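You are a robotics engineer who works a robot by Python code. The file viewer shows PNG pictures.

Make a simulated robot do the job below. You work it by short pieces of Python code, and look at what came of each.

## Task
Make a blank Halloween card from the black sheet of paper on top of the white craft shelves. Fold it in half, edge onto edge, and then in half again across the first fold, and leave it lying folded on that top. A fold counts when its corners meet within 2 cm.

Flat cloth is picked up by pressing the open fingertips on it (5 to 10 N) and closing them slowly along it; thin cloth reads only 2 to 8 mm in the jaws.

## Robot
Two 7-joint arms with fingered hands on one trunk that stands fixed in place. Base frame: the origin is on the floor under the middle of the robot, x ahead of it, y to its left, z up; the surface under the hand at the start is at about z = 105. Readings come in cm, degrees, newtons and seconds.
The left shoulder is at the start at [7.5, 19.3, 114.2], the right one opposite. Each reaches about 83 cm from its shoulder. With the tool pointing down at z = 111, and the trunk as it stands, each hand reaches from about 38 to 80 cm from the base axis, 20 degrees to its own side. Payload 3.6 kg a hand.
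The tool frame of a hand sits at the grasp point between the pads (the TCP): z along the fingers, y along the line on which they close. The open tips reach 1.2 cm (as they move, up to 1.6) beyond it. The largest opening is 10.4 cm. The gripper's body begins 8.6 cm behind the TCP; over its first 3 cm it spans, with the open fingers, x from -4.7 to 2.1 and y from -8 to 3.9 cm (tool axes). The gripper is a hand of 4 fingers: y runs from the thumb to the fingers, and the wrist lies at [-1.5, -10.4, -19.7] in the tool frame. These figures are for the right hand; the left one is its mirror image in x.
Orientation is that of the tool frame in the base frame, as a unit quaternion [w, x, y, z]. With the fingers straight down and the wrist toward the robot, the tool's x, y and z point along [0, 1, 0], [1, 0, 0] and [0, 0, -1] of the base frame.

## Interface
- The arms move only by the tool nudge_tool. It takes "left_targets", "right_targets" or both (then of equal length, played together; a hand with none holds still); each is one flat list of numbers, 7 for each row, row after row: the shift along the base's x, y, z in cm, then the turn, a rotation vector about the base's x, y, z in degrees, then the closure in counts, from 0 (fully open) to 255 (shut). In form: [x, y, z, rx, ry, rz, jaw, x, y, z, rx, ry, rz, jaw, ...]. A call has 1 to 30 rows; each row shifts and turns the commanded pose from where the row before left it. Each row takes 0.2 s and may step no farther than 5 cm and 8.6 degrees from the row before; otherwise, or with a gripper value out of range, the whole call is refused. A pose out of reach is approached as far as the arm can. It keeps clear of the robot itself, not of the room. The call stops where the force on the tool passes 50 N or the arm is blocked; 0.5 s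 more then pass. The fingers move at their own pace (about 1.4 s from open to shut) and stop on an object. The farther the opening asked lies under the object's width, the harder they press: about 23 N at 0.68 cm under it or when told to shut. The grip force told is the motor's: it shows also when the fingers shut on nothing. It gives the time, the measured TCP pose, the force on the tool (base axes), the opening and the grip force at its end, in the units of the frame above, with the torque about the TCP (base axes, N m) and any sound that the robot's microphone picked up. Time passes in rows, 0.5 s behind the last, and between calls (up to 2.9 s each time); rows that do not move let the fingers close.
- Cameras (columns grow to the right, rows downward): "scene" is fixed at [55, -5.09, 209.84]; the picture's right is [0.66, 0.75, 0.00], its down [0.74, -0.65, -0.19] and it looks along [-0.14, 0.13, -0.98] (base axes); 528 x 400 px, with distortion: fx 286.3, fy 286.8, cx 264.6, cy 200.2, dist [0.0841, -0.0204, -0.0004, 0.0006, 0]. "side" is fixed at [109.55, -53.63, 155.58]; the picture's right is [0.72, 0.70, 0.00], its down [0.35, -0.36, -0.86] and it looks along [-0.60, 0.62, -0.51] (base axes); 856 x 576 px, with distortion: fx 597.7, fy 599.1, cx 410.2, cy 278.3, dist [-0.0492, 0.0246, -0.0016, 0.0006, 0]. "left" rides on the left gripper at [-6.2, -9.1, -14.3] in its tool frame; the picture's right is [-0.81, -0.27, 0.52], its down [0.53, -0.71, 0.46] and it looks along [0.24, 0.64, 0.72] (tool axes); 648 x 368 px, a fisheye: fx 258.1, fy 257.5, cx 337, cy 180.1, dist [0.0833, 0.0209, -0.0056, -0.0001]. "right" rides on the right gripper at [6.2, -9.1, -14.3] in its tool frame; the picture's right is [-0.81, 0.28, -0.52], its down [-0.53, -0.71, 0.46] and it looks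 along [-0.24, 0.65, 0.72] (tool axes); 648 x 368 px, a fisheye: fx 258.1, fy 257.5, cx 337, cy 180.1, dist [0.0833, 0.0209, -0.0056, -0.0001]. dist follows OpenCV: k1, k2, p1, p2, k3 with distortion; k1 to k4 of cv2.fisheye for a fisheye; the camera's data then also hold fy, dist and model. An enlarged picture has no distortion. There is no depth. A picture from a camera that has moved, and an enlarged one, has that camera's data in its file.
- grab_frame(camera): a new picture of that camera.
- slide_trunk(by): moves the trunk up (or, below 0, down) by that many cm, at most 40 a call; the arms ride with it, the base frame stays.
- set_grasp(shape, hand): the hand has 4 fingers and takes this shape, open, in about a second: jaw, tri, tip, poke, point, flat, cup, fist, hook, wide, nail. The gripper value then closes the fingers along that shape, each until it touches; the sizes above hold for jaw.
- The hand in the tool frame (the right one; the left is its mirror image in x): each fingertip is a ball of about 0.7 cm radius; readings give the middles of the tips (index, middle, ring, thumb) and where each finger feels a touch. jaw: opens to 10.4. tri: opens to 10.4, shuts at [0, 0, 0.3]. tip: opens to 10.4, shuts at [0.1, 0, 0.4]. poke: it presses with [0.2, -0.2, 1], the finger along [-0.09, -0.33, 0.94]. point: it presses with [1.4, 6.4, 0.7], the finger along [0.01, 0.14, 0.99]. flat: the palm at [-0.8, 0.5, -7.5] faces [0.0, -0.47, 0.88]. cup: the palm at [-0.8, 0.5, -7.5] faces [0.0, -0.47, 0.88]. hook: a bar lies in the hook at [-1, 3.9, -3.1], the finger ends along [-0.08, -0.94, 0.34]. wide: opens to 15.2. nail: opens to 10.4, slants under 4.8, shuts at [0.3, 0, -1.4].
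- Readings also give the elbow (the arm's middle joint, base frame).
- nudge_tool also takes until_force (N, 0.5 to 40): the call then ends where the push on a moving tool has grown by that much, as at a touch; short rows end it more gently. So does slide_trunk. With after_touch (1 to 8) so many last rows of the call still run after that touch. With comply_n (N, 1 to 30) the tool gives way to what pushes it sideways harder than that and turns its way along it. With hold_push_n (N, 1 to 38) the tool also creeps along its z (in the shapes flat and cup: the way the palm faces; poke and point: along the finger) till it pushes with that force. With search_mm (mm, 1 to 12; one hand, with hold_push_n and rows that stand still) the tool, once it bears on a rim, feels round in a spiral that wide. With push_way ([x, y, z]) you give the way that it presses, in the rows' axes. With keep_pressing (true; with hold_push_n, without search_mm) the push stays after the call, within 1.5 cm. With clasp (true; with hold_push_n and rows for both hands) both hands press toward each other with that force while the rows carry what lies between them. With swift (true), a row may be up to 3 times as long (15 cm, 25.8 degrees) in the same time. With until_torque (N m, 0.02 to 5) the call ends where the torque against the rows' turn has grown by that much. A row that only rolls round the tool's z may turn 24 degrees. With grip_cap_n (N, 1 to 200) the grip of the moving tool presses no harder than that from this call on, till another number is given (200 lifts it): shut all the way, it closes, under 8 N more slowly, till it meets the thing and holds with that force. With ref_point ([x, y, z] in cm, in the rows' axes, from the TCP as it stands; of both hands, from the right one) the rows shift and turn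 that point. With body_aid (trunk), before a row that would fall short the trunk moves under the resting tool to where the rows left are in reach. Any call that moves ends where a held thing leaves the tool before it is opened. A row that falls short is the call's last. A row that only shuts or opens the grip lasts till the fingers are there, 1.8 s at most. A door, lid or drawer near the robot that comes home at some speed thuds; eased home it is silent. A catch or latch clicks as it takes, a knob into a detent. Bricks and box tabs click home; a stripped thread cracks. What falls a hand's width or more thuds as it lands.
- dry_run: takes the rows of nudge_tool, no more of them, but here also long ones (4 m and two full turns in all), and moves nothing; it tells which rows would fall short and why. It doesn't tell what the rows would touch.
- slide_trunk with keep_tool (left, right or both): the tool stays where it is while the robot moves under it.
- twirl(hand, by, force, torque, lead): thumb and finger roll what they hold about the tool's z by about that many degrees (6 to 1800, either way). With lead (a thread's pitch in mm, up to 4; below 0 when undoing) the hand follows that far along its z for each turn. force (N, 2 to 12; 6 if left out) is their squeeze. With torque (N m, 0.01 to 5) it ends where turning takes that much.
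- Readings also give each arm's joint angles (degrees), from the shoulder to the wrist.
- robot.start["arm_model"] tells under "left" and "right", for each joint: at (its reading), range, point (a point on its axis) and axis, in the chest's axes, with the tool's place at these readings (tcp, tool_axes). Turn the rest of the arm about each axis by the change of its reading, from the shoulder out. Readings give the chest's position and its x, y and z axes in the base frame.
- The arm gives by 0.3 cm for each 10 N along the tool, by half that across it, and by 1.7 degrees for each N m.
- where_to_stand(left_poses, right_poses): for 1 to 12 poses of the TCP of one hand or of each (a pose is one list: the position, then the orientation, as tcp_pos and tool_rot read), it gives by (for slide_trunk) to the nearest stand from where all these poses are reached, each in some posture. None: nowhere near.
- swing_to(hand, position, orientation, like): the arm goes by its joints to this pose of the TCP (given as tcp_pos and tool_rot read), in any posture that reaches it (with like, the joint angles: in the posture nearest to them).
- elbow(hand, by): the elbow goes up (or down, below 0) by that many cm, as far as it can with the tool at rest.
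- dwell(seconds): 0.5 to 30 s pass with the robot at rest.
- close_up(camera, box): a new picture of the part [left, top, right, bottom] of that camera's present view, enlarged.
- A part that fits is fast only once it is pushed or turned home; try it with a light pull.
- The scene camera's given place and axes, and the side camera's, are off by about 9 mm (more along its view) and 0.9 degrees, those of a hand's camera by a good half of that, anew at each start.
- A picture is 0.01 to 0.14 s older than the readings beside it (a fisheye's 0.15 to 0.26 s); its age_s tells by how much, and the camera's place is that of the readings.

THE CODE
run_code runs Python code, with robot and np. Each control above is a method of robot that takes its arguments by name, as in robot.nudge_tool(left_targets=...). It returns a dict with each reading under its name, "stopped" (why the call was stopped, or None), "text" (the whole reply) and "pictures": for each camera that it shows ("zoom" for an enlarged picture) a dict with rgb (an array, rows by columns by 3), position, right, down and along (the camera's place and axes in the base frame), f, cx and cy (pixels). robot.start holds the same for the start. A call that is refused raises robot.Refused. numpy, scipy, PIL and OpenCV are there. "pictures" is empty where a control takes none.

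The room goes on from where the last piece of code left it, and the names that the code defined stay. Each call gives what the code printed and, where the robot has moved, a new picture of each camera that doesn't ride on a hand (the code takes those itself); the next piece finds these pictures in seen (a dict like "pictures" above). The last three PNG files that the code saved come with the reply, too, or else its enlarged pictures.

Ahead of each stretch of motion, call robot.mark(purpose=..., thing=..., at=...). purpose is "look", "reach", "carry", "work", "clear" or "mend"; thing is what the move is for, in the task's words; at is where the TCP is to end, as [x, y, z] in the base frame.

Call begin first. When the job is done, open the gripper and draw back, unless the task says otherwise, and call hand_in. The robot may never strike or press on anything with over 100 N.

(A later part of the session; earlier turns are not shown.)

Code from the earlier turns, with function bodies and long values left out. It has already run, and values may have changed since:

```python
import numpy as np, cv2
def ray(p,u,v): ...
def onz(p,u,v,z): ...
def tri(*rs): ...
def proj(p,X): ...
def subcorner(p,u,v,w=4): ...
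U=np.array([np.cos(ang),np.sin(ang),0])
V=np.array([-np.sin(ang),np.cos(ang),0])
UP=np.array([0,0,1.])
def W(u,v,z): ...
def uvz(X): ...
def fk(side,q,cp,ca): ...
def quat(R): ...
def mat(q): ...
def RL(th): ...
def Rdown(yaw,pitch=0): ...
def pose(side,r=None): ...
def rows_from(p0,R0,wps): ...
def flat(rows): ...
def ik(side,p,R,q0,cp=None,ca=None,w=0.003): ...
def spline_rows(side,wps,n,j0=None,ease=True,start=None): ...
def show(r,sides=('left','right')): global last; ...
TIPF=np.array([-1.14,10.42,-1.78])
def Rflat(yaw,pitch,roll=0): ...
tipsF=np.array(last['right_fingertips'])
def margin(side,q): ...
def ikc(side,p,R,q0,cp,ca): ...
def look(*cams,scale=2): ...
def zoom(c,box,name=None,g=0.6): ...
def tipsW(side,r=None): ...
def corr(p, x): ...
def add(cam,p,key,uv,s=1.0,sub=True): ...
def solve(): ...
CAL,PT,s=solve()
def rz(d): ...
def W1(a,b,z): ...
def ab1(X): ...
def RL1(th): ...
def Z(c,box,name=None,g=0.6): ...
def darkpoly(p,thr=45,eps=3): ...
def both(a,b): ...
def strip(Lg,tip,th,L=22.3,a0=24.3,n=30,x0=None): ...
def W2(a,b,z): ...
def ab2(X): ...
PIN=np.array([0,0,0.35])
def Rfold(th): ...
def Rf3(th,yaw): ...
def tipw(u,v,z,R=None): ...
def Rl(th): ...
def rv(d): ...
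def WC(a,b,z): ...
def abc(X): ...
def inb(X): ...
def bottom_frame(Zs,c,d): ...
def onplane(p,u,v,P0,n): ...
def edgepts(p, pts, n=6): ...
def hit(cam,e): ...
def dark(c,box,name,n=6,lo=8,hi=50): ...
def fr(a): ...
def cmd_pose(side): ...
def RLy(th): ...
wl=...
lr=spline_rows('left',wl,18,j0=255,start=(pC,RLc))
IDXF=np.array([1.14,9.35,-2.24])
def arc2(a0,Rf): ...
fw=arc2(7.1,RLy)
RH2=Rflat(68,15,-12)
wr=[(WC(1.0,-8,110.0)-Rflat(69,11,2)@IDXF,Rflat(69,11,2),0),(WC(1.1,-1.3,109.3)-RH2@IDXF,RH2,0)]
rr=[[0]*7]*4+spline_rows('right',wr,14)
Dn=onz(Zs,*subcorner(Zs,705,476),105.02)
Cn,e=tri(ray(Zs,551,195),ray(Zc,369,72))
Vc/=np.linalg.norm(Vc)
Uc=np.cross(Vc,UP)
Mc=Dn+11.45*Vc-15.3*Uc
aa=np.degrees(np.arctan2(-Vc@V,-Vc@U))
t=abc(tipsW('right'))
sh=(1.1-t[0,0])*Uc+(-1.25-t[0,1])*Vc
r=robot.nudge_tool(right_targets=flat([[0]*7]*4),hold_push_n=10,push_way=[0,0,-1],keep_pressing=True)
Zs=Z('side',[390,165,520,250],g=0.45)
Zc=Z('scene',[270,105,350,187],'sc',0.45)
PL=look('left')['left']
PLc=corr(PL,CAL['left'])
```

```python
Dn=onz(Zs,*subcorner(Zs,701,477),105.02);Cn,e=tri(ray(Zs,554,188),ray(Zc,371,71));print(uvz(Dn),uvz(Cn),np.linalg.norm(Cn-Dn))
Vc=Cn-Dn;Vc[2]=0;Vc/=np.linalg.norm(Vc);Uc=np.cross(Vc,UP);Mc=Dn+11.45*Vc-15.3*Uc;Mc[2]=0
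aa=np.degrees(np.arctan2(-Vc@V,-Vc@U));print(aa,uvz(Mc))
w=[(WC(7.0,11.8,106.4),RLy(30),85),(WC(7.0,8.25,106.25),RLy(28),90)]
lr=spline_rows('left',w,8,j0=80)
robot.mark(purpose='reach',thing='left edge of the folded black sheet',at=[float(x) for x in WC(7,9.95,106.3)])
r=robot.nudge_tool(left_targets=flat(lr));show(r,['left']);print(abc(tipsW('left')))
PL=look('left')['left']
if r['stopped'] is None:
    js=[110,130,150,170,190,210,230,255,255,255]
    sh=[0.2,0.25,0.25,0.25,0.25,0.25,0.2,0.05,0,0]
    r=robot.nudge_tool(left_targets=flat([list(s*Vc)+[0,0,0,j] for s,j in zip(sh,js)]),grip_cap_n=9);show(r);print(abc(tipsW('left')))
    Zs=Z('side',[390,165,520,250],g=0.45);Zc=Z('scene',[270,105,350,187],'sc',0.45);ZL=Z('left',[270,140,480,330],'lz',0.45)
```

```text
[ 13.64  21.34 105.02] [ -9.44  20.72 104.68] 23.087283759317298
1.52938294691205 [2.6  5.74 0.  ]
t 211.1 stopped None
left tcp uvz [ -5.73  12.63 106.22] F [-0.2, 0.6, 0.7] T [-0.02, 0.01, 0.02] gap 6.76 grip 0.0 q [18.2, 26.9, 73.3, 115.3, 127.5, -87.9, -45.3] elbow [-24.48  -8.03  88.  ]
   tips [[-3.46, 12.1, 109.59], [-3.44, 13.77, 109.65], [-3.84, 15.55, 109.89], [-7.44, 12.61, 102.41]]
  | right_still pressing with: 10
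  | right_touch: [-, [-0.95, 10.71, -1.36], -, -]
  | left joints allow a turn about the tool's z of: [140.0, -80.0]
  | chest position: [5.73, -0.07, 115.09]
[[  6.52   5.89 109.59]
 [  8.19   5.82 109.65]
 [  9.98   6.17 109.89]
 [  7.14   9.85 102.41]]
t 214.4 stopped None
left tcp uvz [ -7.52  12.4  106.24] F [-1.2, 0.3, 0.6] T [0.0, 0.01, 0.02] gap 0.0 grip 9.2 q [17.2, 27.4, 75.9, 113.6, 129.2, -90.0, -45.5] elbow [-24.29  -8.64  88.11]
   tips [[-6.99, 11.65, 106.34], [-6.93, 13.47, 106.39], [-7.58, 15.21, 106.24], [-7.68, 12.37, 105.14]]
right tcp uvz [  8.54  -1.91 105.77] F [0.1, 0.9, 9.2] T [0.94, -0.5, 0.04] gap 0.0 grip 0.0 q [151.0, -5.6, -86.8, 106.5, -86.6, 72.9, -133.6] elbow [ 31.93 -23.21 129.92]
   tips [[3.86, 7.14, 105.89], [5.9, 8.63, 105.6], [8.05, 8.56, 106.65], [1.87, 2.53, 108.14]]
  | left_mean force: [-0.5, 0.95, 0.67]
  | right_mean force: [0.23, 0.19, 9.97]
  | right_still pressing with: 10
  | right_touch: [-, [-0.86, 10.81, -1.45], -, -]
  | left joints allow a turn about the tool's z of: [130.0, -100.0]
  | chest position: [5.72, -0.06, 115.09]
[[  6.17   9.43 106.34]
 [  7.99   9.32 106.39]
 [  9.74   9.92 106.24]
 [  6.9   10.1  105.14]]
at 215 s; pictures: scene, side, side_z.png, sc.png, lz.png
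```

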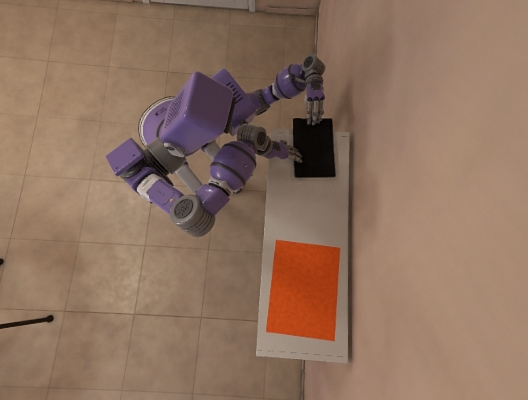

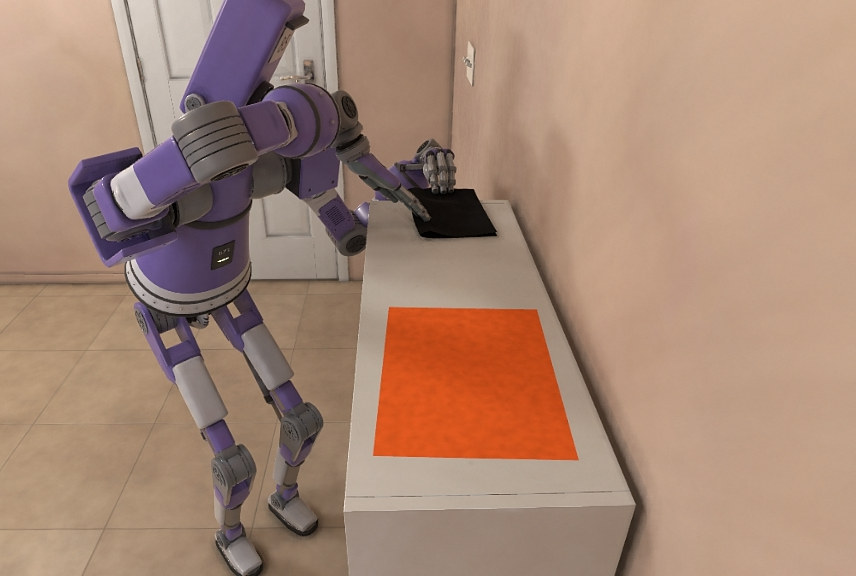

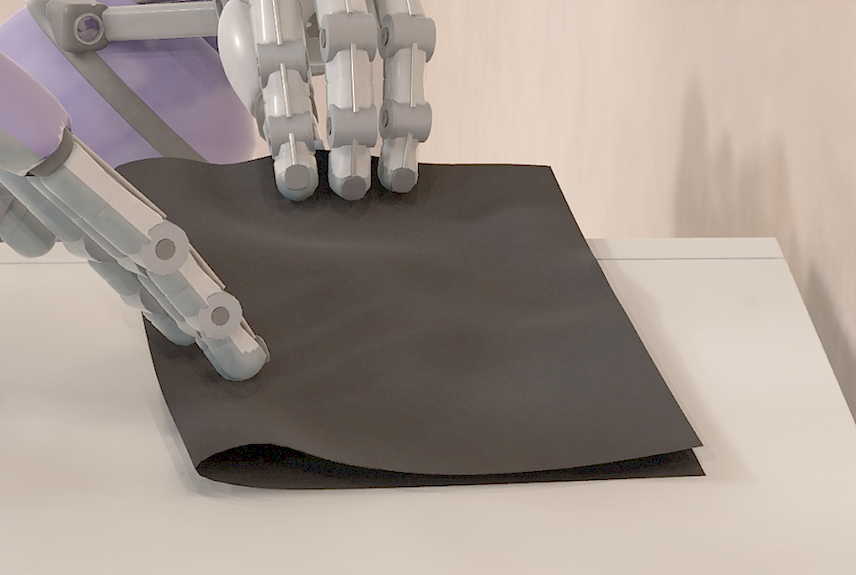

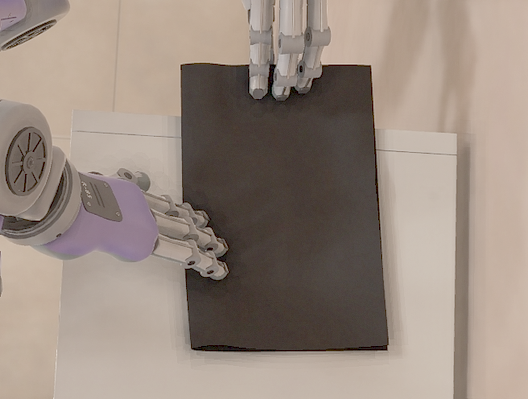

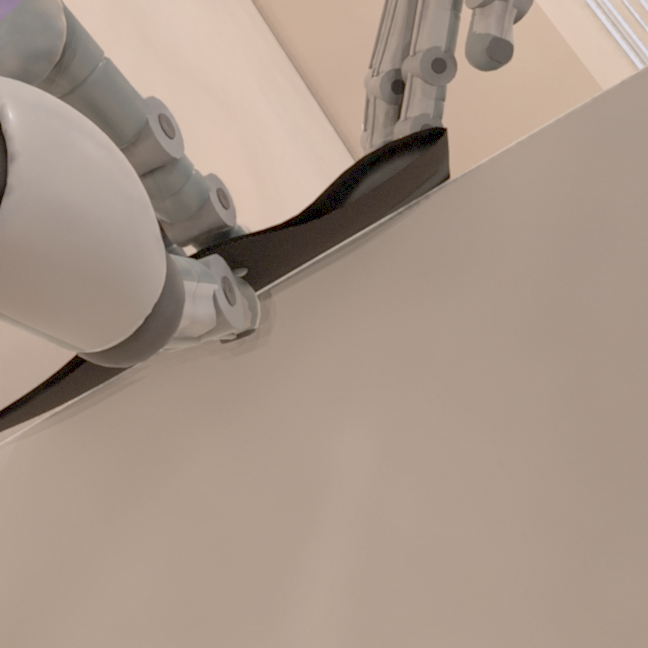

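```python
pL,RLc=pose('left');a0=abc(pL)[0];print(abc(pL+RLc@PIN))
pts=[(8.9,3.3,42),(6.6,6.7,65),(3.1,8.9,89),(-0.9,9.4,111),(-4.7,8.1,133)]
wl=[(WC(a0,b,105+h)-RLy(t)@PIN,RLy(t),255) for b,h,t in pts]
lr=spline_rows('left',wl,22,j0=255)
d=robot.dry_run(left_targets=flat(lr));print(d['text'])
if d['text'].startswith('every row'):
    robot.mark(purpose='work',thing='folded black sheet: second fold',at=[float(x) for x in wl[-1][0]])
    r=robot.nudge_tool(left_targets=flat(lr));show(r)
    Zs=Z('side',[385,160,525,255],g=0.45);P=look('left','right');PLc=corr(P['left'],CAL['left']);PRc=corr(P['right'],CAL['right'])
```

```text
[  6.93   9.63 106.07]
every row is in reach
left fingertips at the last pose, as now bent (base frame): [[39.9, 29.7, 112.8], [41.1, 31.0, 112.6], [42.2, 32.3, 113.3], [39.6, 30.8, 113.6]]
t 219.4 stopped None
left tcp uvz [  7.46  12.93 113.4 ] F [-1.1, 0.7, 2.2] T [0.03, 0.02, 0.01] gap 0.0 grip 8.8 q [-10.0, 126.6, 60.4, 96.3, 118.6, -105.1, -3.1] elbow [-14.52   9.8  128.79]
   tips [[7.43, 12.35, 112.95], [7.41, 13.98, 112.76], [7.35, 15.73, 113.38], [6.35, 12.93, 113.82]]
right tcp uvz [  8.52  -1.87 105.85] F [1.3, -0.7, 9.5] T [0.94, -0.53, -0.22] gap 0.0 grip 0.0 q [151.2, -5.6, -86.7, 106.4, -86.5, 73.1, -133.3] elbow [ 32.02 -23.75 129.79]
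   tips [[3.91, 7.22, 105.95], [5.89, 8.64, 105.61], [8.11, 8.6, 106.73], [1.88, 2.62, 108.2]]
  | right_still pressing with: 10
  | right_touch: [-, [-0.94, 10.77, -1.37], -, -]
  | left joints allow a turn about the tool's z of: [60.0, -90.0]
  | chest position: [5.82, 0.0, 114.88]
at 219 s; pictures: scene, side, side_z.png, left.png, right.png
```

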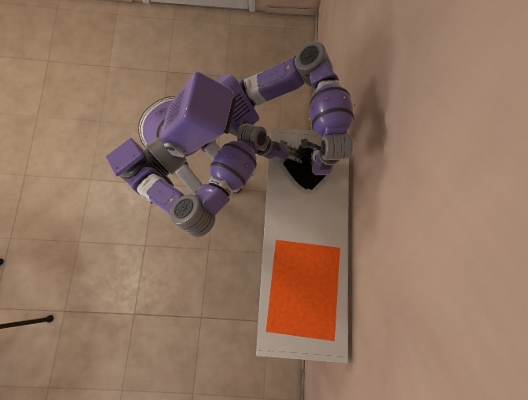

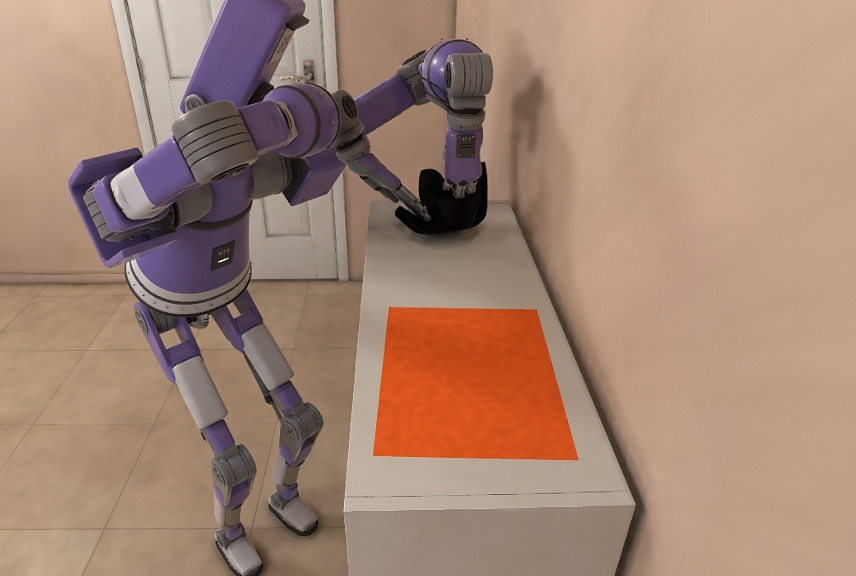

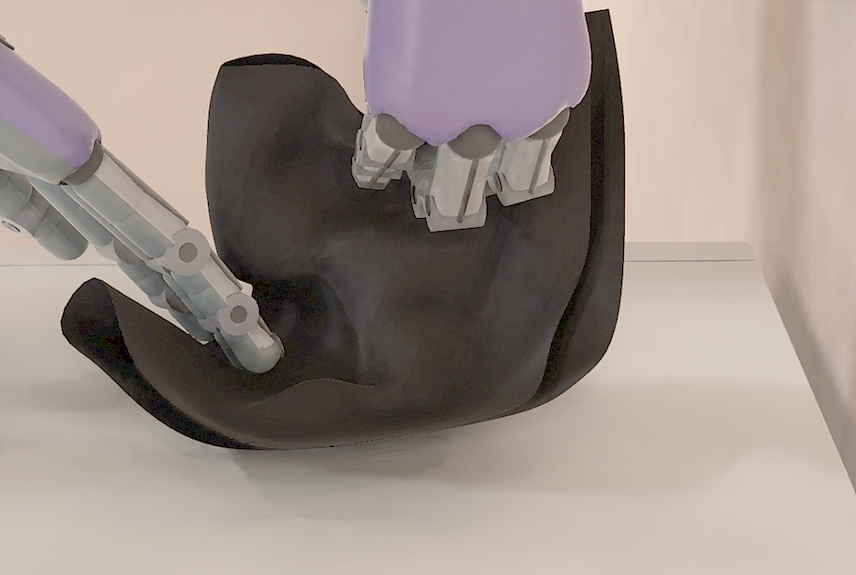

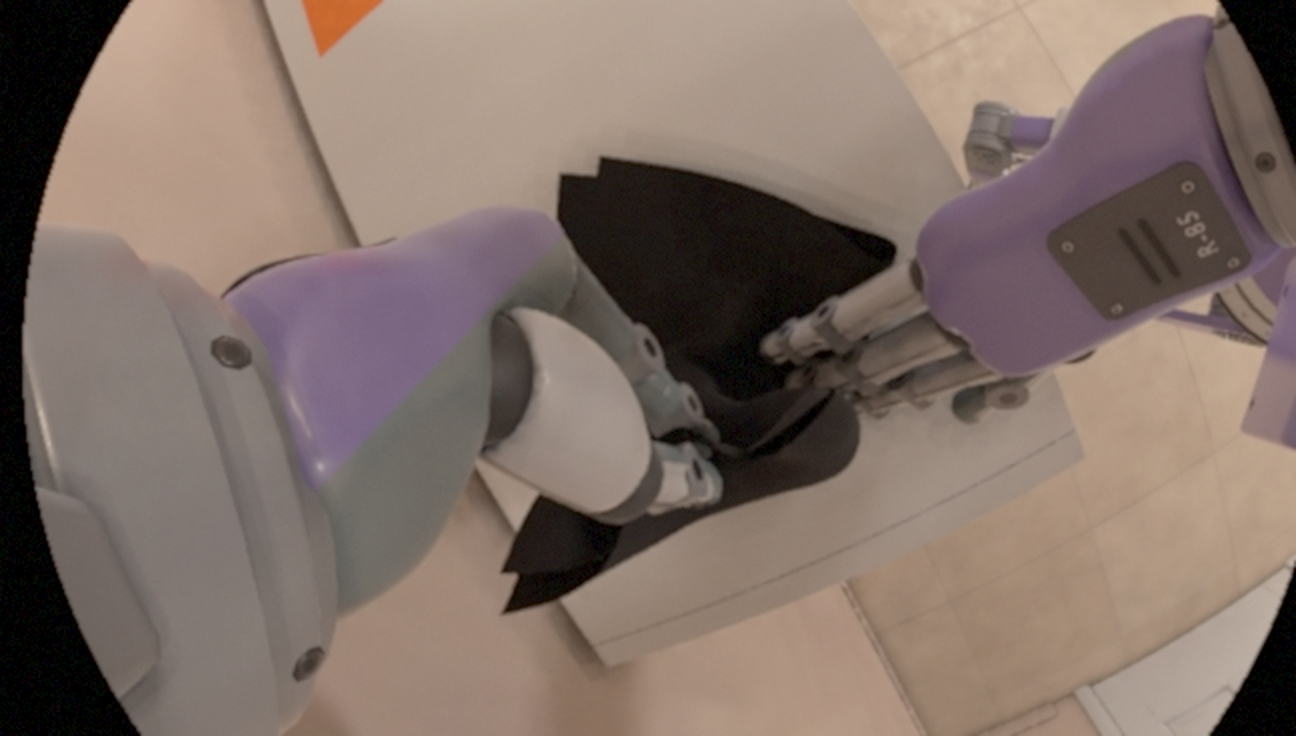

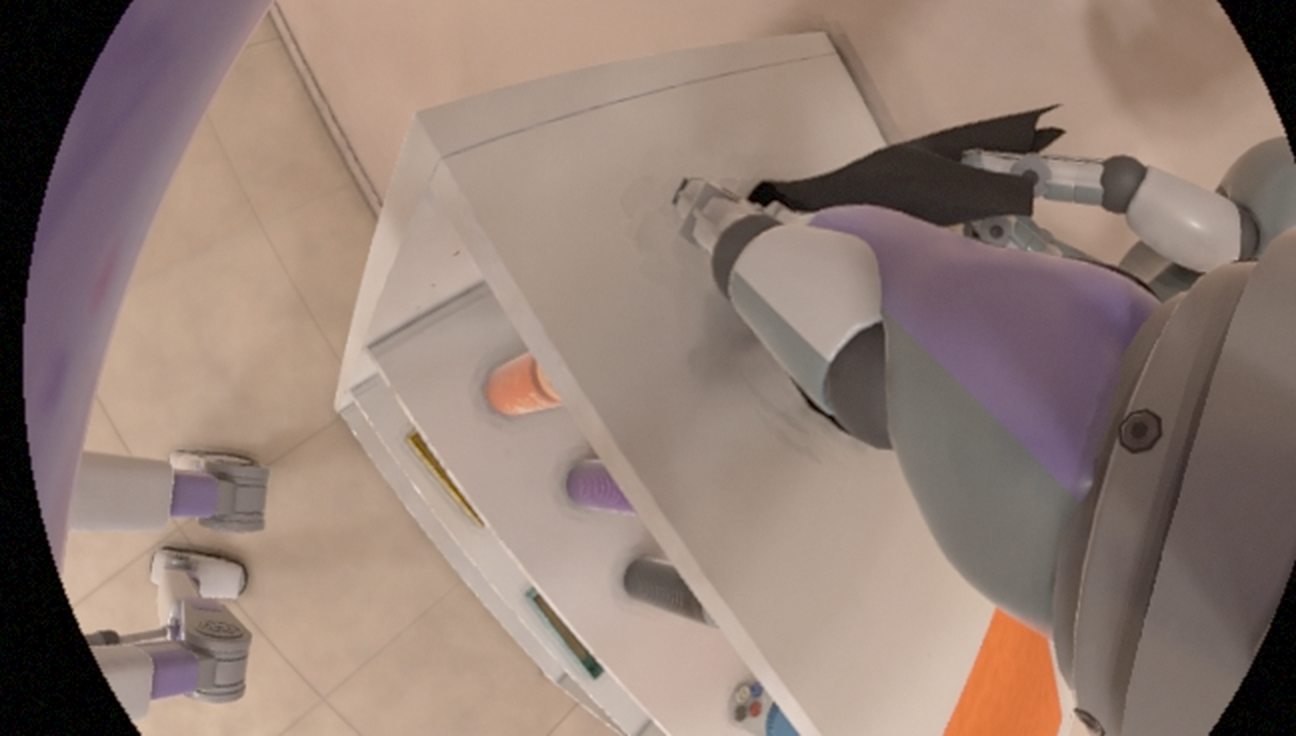

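```python
Zc=Z('scene',[270,125,350,200],'sc',0.4)
ZL=Z('left',[240,65,470,320],'lz',0.4)
ZR=Z('right',[360,30,560,230],'rz',0.4)
def T(*a):
    X,e=tri(*[ray(p,u,v) for p,u,v in a]);return abc(X).round(1).tolist(),np.round(e,2).tolist()
print('M1',T((Zs,75,300),(PLc,895/2,250/2)))
print('M2',T((Zs,222,65),(PRc,1033/2,195/2)))
print('C',T((Zs,609,10),(PLc,503/2,613/2),(PRc,1060/2,104/2)))
print('B',T((Zs,588,12),(PLc,503/2,572/2),(PRc,1064/2,132/2)))
for uv in [(600,157),(560,175)]: print([abc(onz(PLc,uv[0]/2,uv[1]/2,z)).round(1).tolist() for z in (105,106,107)])
print(abc(tipsW('left')),abc(tipsW('right')))
```

```text
M1 ([-3.6, -6.6, 109.3], [0.13, 0.13])
M2 ([1.5, -4.4, 116.5], [0.41, 0.41])
C ([13.6, -4.1, 117.5], [0.16, 0.14, 0.24])
B ([12.7, -5.2, 117.5], [0.24, 0.24, 0.05])
[[4.6, -18.2, 105.0], [4.4, -17.8, 106.0], [4.3, -17.4, 107.0]]
[[6.8, -18.8, 105.0], [6.6, -18.4, 106.0], [6.3, -18.0, 107.0]]
[[  6.49  -5.01 112.95]
 [  8.12  -5.02 112.76]
 [  9.87  -5.01 113.38]
 [  7.09  -3.94 113.82]] [[  1.45  -1.35 105.95]
 [  2.81  -3.36 105.61]
 [  2.72  -5.58 106.73]
 [ -3.09   0.81 108.2 ]]
at 219 s; pictures: sc.png, lz.png, rz.png
```

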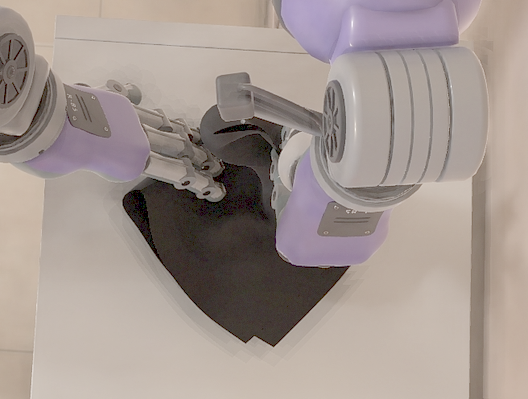

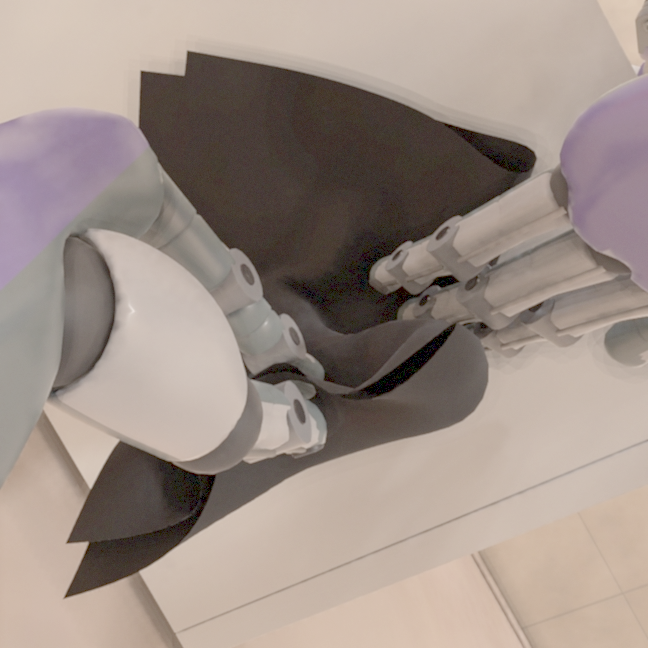

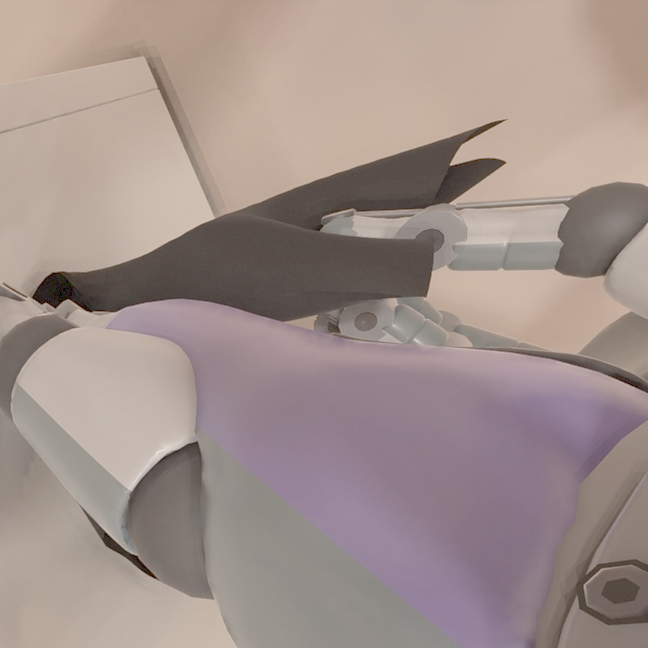

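```python
pts=[(-0.9,9.8,108),(3.0,9.3,84),(6.6,7.0,58)]
wl=[(WC(a0,b,105+h)-RLy(t)@PIN,RLy(t),255) for b,h,t in pts]
lr=spline_rows('left',wl,14,j0=255)
robot.mark(purpose='mend',thing='folded black sheet: unwind the slanted bend',at=[float(x) for x in wl[-1][0]])
r=robot.nudge_tool(left_targets=flat(lr));show(r)
Zs=Z('side',[385,160,525,255],g=0.45);Zc=Z('scene',[270,112,350,194],'sc',0.4);P=look('right');PRc=corr(P['right'],CAL['right'])
```

```text
t 222.7 stopped None
left tcp uvz [ -4.45  12.43 112.25] F [-0.1, -0.3, -0.4] T [0.0, -0.02, -0.04] gap 0.0 grip 8.5 q [12.7, 54.5, 76.1, 119.7, 119.8, -91.0, -23.1] elbow [-30.68  -0.39  98.59]
   tips [[-4.07, 11.91, 112.04], [-3.96, 13.55, 112.04], [-4.52, 15.24, 112.25], [-5.14, 12.46, 111.29]]
right tcp uvz [  8.34  -1.87 105.85] F [-1.9, 2.1, 9.8] T [0.93, -0.51, 0.21] gap 0.0 grip 0.0 q [150.9, -5.7, -86.7, 106.5, -86.5, 72.8, -133.9] elbow [ 32.2  -23.7  130.13]
   tips [[3.61, 7.15, 105.96], [5.54, 8.62, 105.73], [7.79, 8.6, 106.72], [1.65, 2.53, 108.22]]
  | right_still pressing with: 10
  | right_touch: [-, [-0.93, 10.76, -1.35], -, -]
  | left joints allow a turn about the tool's z of: [90.0, -120.0]
  | chest position: [5.69, -0.06, 115.12]
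at 223 s; pictures: scene, side, side_z.png, sc.png, right.png
```

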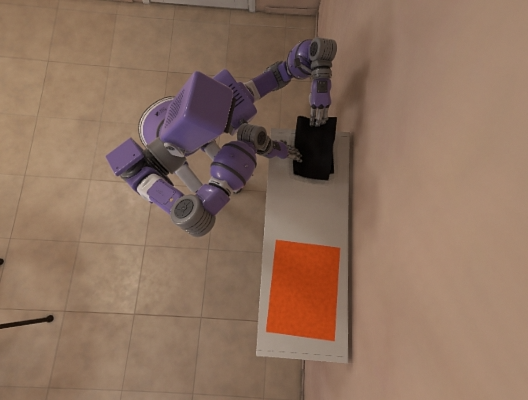

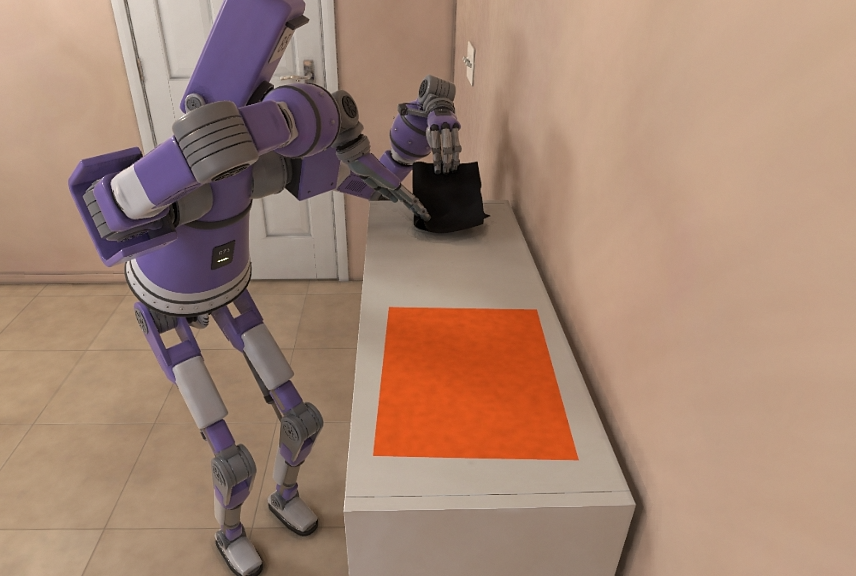

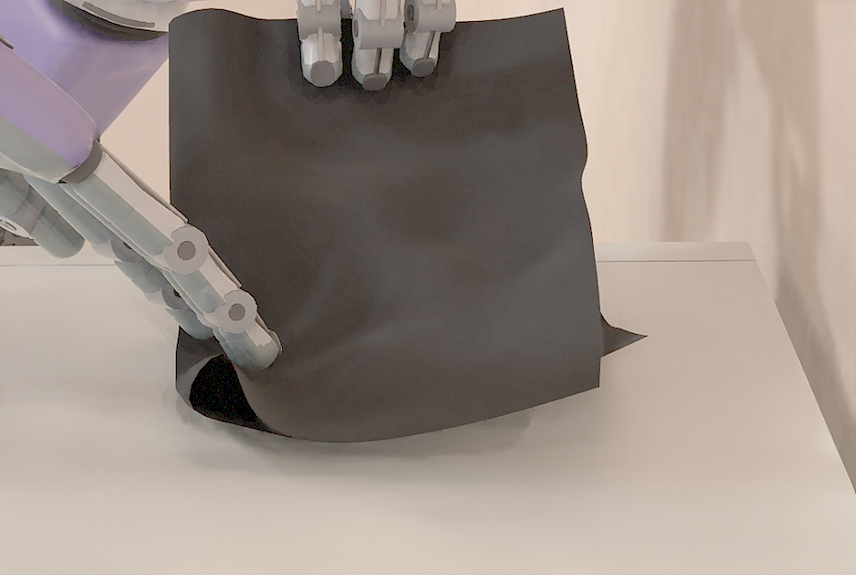

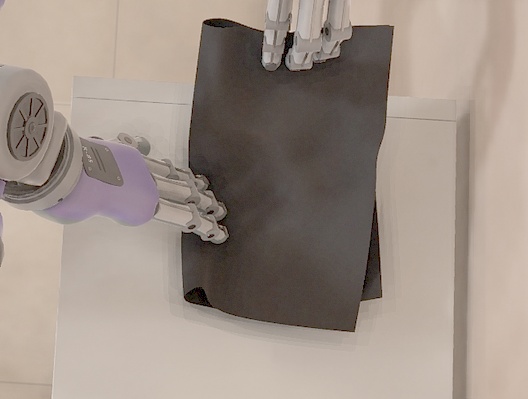

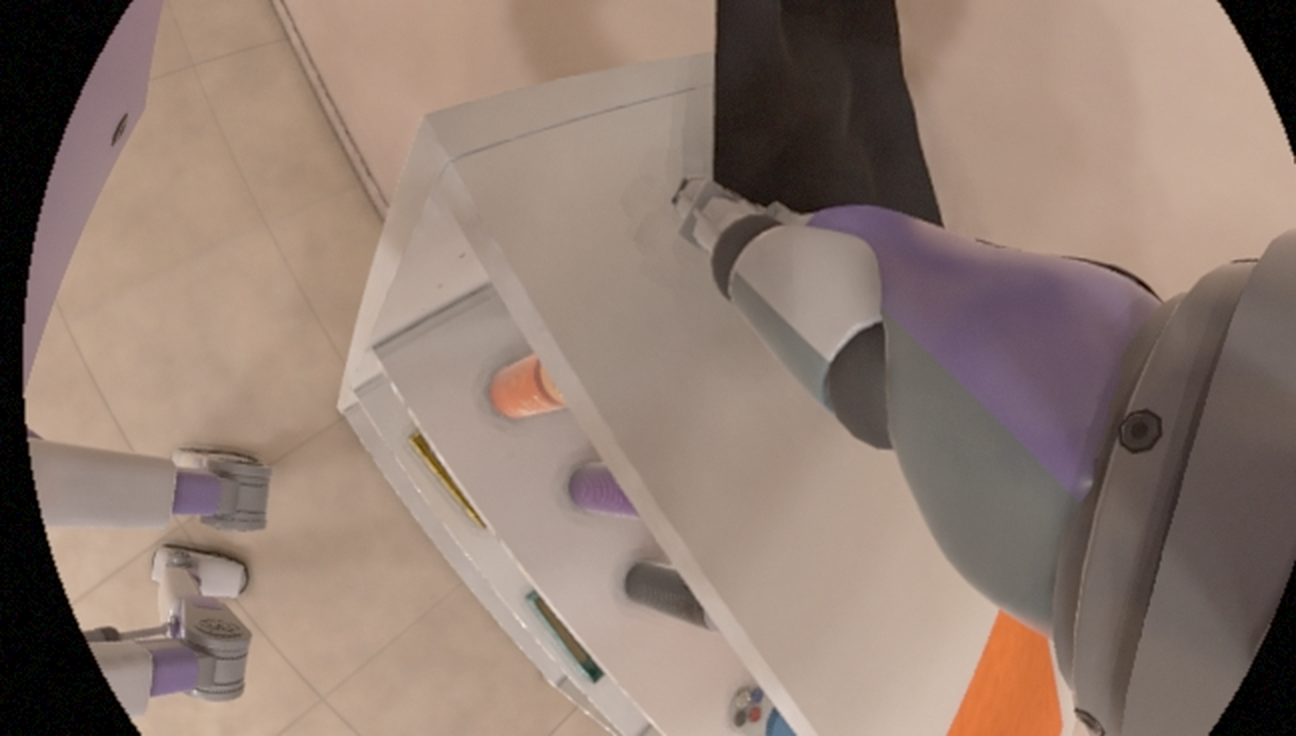

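```python
print('A',T((Zs,599,386),(Zc,355,331)));print('D',T((Zs,648,336),(Zc,382,297)))
print('M1',T((Zs,191,403),(Zc,184,296)));print('M2',T((Zs,169,24),(Zc,203,23)));print('B',T((Zs,563,8),(Zc,393,26)))
print('tube top',T((Zs,225,355),(Zc,200,288)),'low point',T((Zs,340,442),(Zc,250,320)))
print(abc(tipsW('left')),abc(tipsW('right')))
P=look('left');PLc=corr(P['left'],CAL['left'])
```

```text
A ([12.2, -13.4, 108.7], [0.05, 0.05])
D ([14.1, -10.9, 109.2], [0.03, 0.03])
M1 ([-0.1, -10.3, 107.2], [0.0, 0.0])
M2 ([1.1, 8.9, 112.8], [0.06, 0.06])
B ([14.9, 8.4, 113.1], [0.01, 0.01])
tube top ([1.0, -10.1, 108.7], [0.02, 0.02]) low point ([4.6, -11.9, 106.5], [0.25, 0.25])
[[  6.35   6.5  112.04]
 [  7.99   6.35 112.04]
 [  9.69   6.86 112.25]
 [  6.92   7.56 111.29]] [[  1.39  -1.04 105.96]
 [  2.8   -3.01 105.73]
 [  2.72  -5.26 106.72]
 [ -3.18   1.04 108.22]]
at 223 s; pictures: left.png
```

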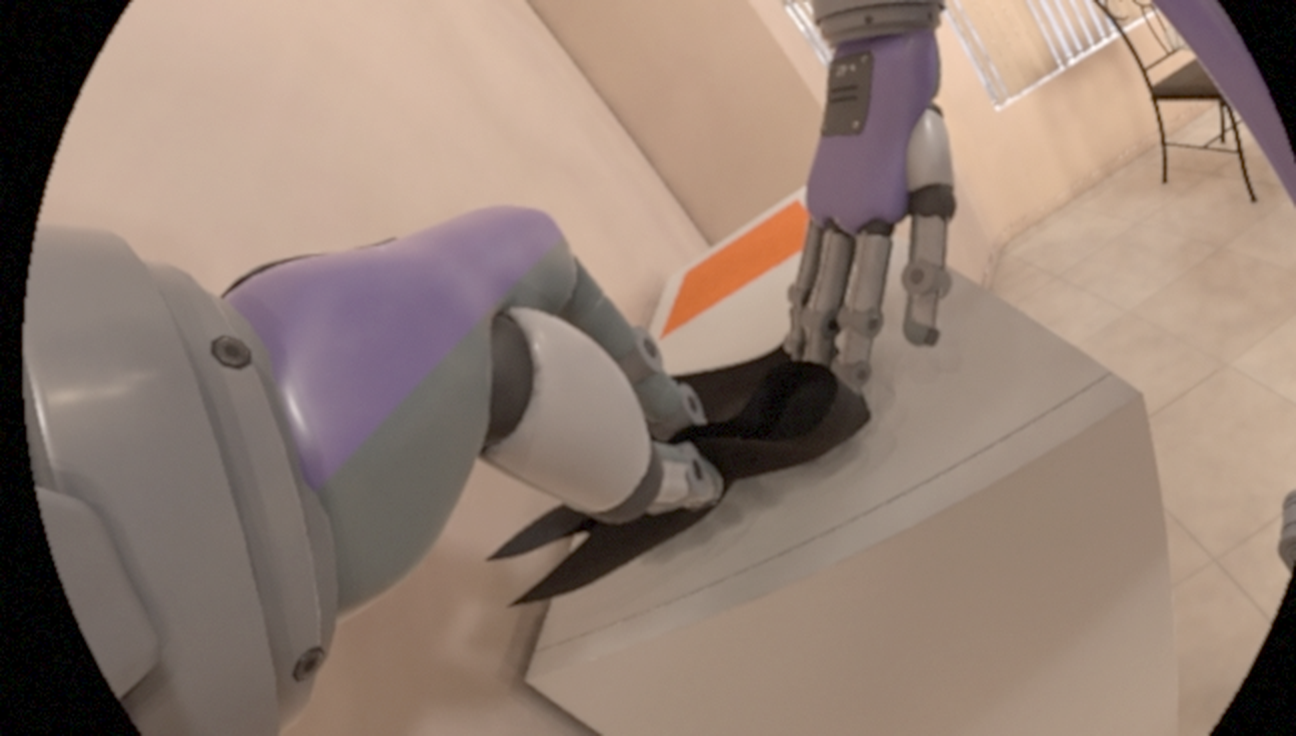

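```python
pC,RR=cmd_pose('right')
RH3=Rflat(62,10,12)
wr=[(pC+3.0*UP-0.4*Uc,RR,0),(WC(2.6,-6,111.2)-Rflat(65,12,0)@TIPF,Rflat(65,12,0),0),(WC(3.0,-8.2,110.6)-RH3@TIPF,RH3,0)]
rr=spline_rows('right',wr,12,start=(pC,RR))
lr=spline_rows('left',[(WC(a0,8.3,109.8)-RLy(44)@PIN,RLy(44),255)],8,j0=255)+[[0]*6+[255]]*4
d=robot.dry_run(left_targets=flat(lr),right_targets=flat(rr));print(d['text'])
if d['text'].startswith('every row'):
    robot.mark(purpose='mend',thing='folded black sheet: hold it anew at its right end',at=[float(x) for x in wr[-1][0]])
    r=robot.nudge_tool(left_targets=flat(lr),right_targets=flat(rr));show(r)
    Zs=Z('side',[385,160,525,255],g=0.45);Zc=Z('scene',[270,112,350,194],'sc',0.4);P=look('right');PRc=corr(P['right'],CAL['right'])
```

```text
every row is in reach
left fingertips at the last pose, as now bent (base frame): [[30.1, 38.3, 109.8], [31.3, 39.5, 109.9], [32.0, 41.1, 110.0], [29.8, 39.3, 108.9]]
right fingertips at the last pose, as now bent (base frame): [[37.8, 25.7, 112.0], [40.0, 25.3, 110.7], [41.6, 23.5, 110.8], [34.2, 23.5, 115.4]]
t 225.4 stopped None
left tcp uvz [ -5.98  12.45 109.9 ] F [-0.2, -0.3, 0.0] T [0.01, 0.02, 0.03] gap 0.0 grip 9.2 q [16.0, 41.0, 76.9, 118.4, 123.1, -90.3, -31.9] elbow [-28.44  -3.86  93.02]
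   tips [[-5.56, 11.94, 109.79], [-5.45, 13.58, 109.82], [-6.04, 15.26, 109.89], [-6.42, 12.49, 108.8]]
right tcp uvz [ 12.25  -1.66 111.23] F [0.0, 0.1, 0.8] T [0.04, 0.01, 0.01] gap 0.0 grip 0.0 q [141.9, 7.1, -79.6, 98.3, -70.3, 71.9, -144.3] elbow [ 38.67 -26.78 126.15]
   tips [[8.61, 7.83, 111.95], [10.41, 8.96, 110.64], [12.83, 8.83, 110.81], [7.41, 3.71, 115.41]]
  | left joints allow a turn about the tool's z of: [150.0, -80.0]
  | right joints allow a turn about the tool's z of: [60.0, -30.0]
  | chest position: [5.76, -0.1, 114.99]
at 225 s; pictures: scene, side, side_z.png, sc.png, right.png
```

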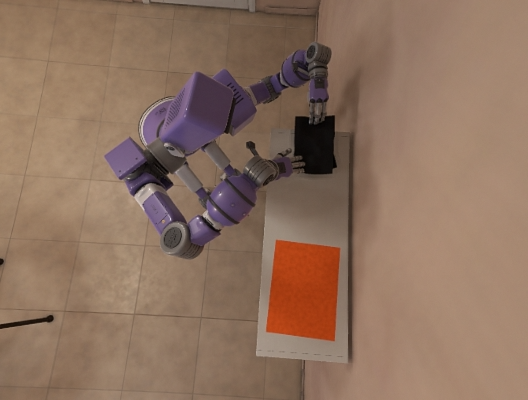

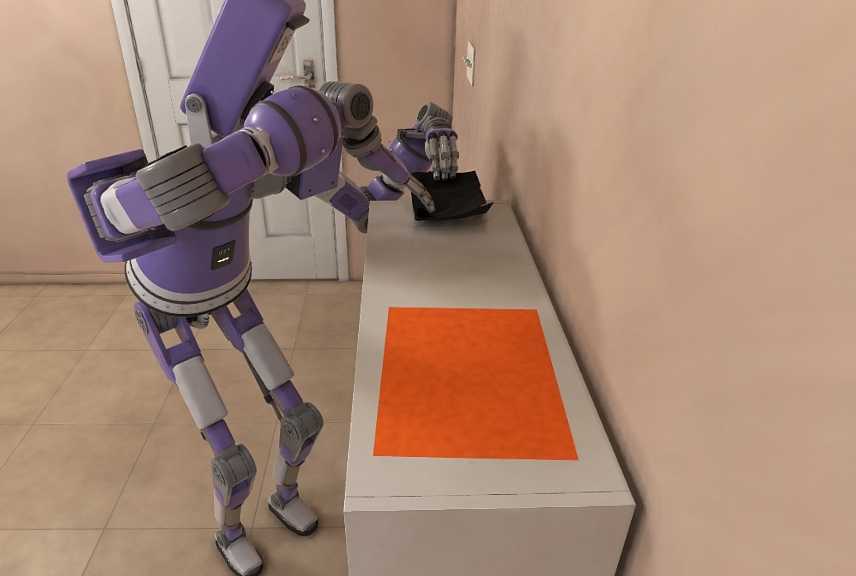

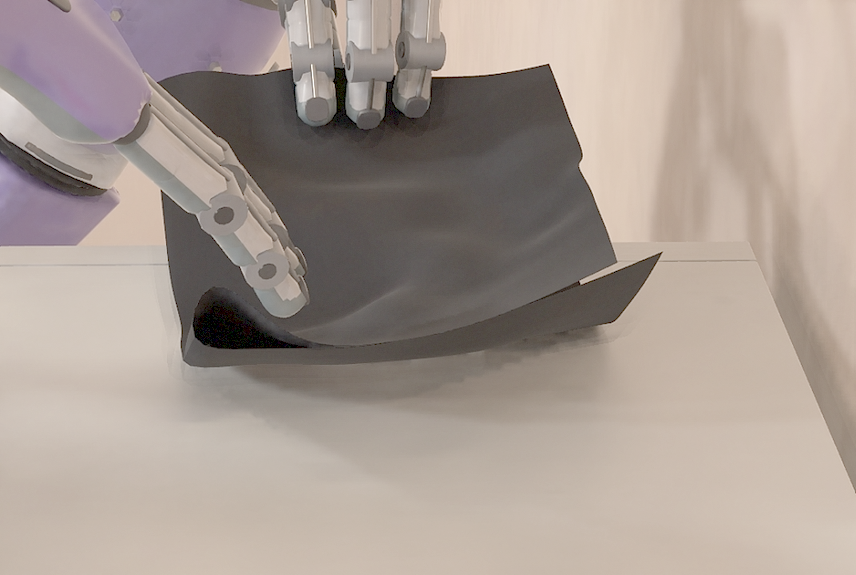

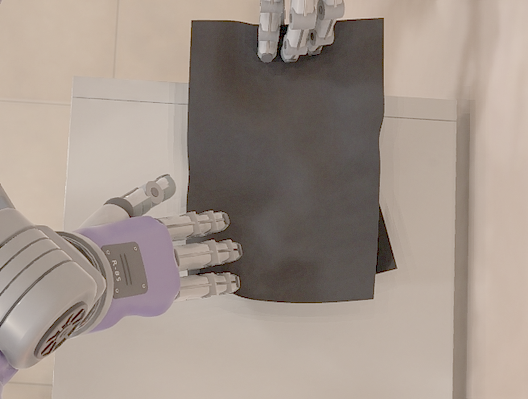

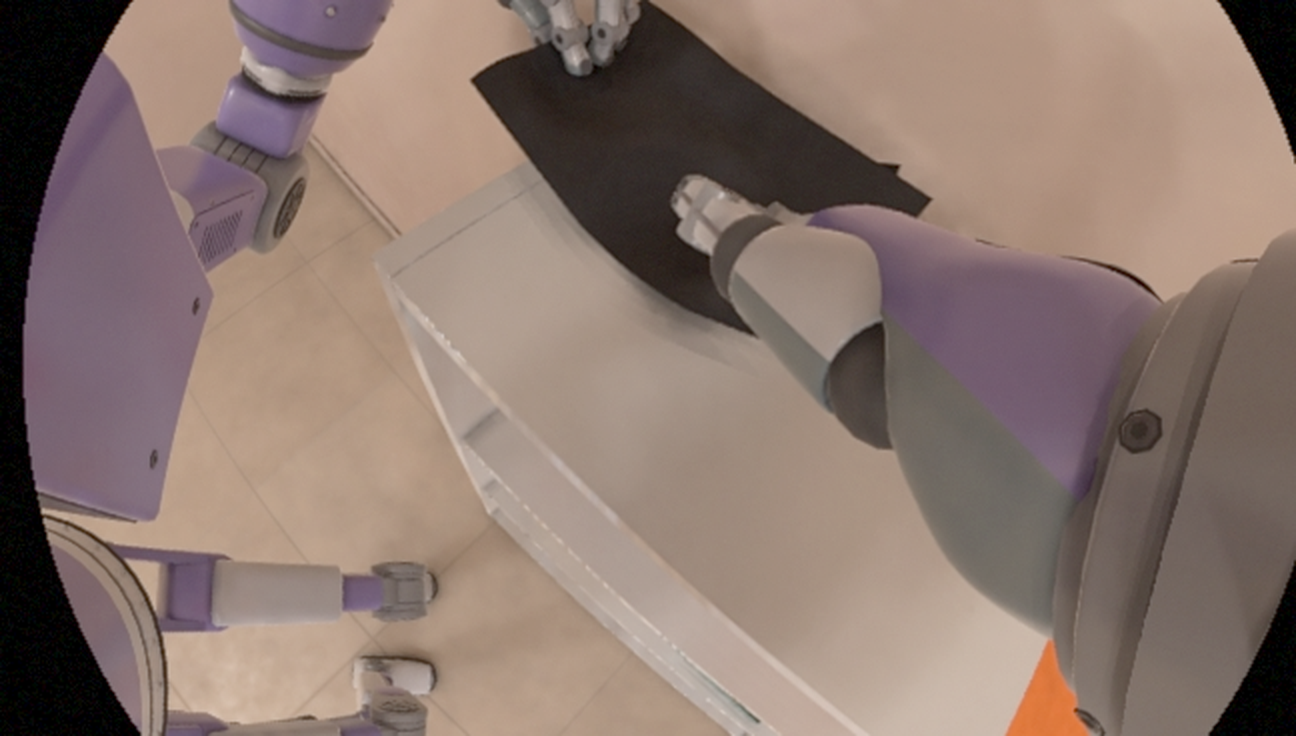

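```python
print('A',T((Zs,617,263),(Zc,374,299),(PRc,931/2,199/2)));print('D',T((Zs,662,252),(Zc,397,269),(PRc,900/2,166/2)))
print('M2',T((PRc,471/2,78/2),(Zc,192,20)));print('B',T((Zs,549,64),(Zc,384,18)))
print('M1 at a=0.3',abc(onplane(Zs,194,335,WC(0.3,0,0),Uc)),[abc(onplane(Zs,194,335,WC(0,b,0),Vc)).round(1).tolist() for b in (-8,-9,-10)])
print('edge mid',T((Zs,360,346),(Zc,265,300)))
print('crease line',[abc(onplane(PRc,u/2,v/2,WC(0.2,0,0),Uc)).round(1).tolist() for u,v in [(471,78),(520,150),(580,225),(620,260),(680,305),(750,336)]])
print(abc(tipsW('left')),abc(tipsW('right')))
```

```text
A ([12.7, -12.1, 112.2], [0.05, 0.19, 0.18])
D ([14.7, -9.7, 111.4], [0.04, 0.2, 0.21])
M2 ([0.7, 10.1, 110.3], [0.23, 0.23])
B ([15.0, 10.5, 110.3], [0.04, 0.04])
M1 at a=0.3 [  0.3   -7.15 108.1 ] [[0.2, -8.0, 108.5], [0.1, -9.0, 108.9], [0.0, -10.0, 109.4]]
edge mid ([5.3, -11.2, 109.4], [0.28, 0.28])
crease line [[0.2, 9.2, 111.0], [0.2, 5.5, 108.7], [0.2, 1.1, 106.7], [0.2, -1.6, 106.4], [0.2, -5.5, 106.6], [0.2, -9.0, 108.3]]
[[  6.42   8.   109.79]
 [  8.06   7.84 109.82]
 [  9.76   8.39 109.89]
 [  6.99   8.84 108.8 ]] [[  1.93  -6.06 111.95]
 [  3.01  -7.89 110.64]
 [  2.82 -10.3  110.81]
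 [ -2.15  -4.75 115.41]]
at 225 s; pictures: none, as the robot has not moved
```

```python
pR,RR=pose('right')
rr=spline_rows('right',[(pR+0.35*Vc+0.35*Uc-4.45*UP,RR,0)],11)
lr=spline_rows('left',[(WC(a0,9.2,107.8)-RLy(32)@PIN,RLy(32),255),(WC(a0,9.65,106.0)-RLy(20)@PIN,RLy(20),255)],11,j0=255)
robot.mark(purpose='mend',thing='folded black sheet: flatten it and line up the layers',at=[float(x) for x in pR+0.35*Vc+0.35*Uc-4.9*UP])
r=robot.nudge_tool(left_targets=flat(lr),right_targets=flat(rr));show(r)
print(abc(tipsW('left')),abc(tipsW('right')))
Zs=Z('side',[385,160,525,255],g=0.45);Zc=Z('scene',[270,112,350,194],'sc',0.4);P=look('right');PRc=corr(P['right'],CAL['right'])
```

```text
t 228.0 stopped None
left tcp uvz [ -7.68  12.35 106.23] F [0.3, 0.0, 0.9] T [0.02, -0.02, 0.03] gap 0.0 grip 8.8 q [22.9, 22.4, 76.5, 111.6, 130.5, -92.0, -46.1] elbow [-21.11  -8.59  86.45]
   tips [[-7.25, 11.83, 106.29], [-7.16, 13.47, 106.38], [-7.73, 15.16, 106.22], [-7.63, 12.33, 104.99]]
right tcp uvz [ 12.    -1.18 106.83] F [0.2, -0.2, -0.3] T [0.01, -0.01, 0.03] gap 0.0 grip 0.1 q [138.9, 7.1, -84.1, 101.9, -74.8, 66.9, -142.4] elbow [ 39.19 -26.4  124.44]
   tips [[8.35, 8.31, 107.55], [10.21, 9.52, 106.26], [12.57, 9.32, 106.41], [7.15, 4.2, 111.01]]
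  | left joints allow a turn about the tool's z of: [130.0, -240.0]
  | right joints allow a turn about the tool's z of: [100.0, -20.0]
  | chest position: [5.73, -0.09, 115.04]
[[  6.35   9.68 106.29]
 [  7.99   9.55 106.38]
 [  9.69  10.07 106.22]
 [  6.86  10.05 104.99]] [[  2.42  -5.82 107.55]
 [  3.58  -7.7  106.26]
 [  3.32 -10.06 106.41]
 [ -1.66  -4.51 111.01]]
at 228 s; pictures: scene, side, side_z.png, sc.png, right.png
```

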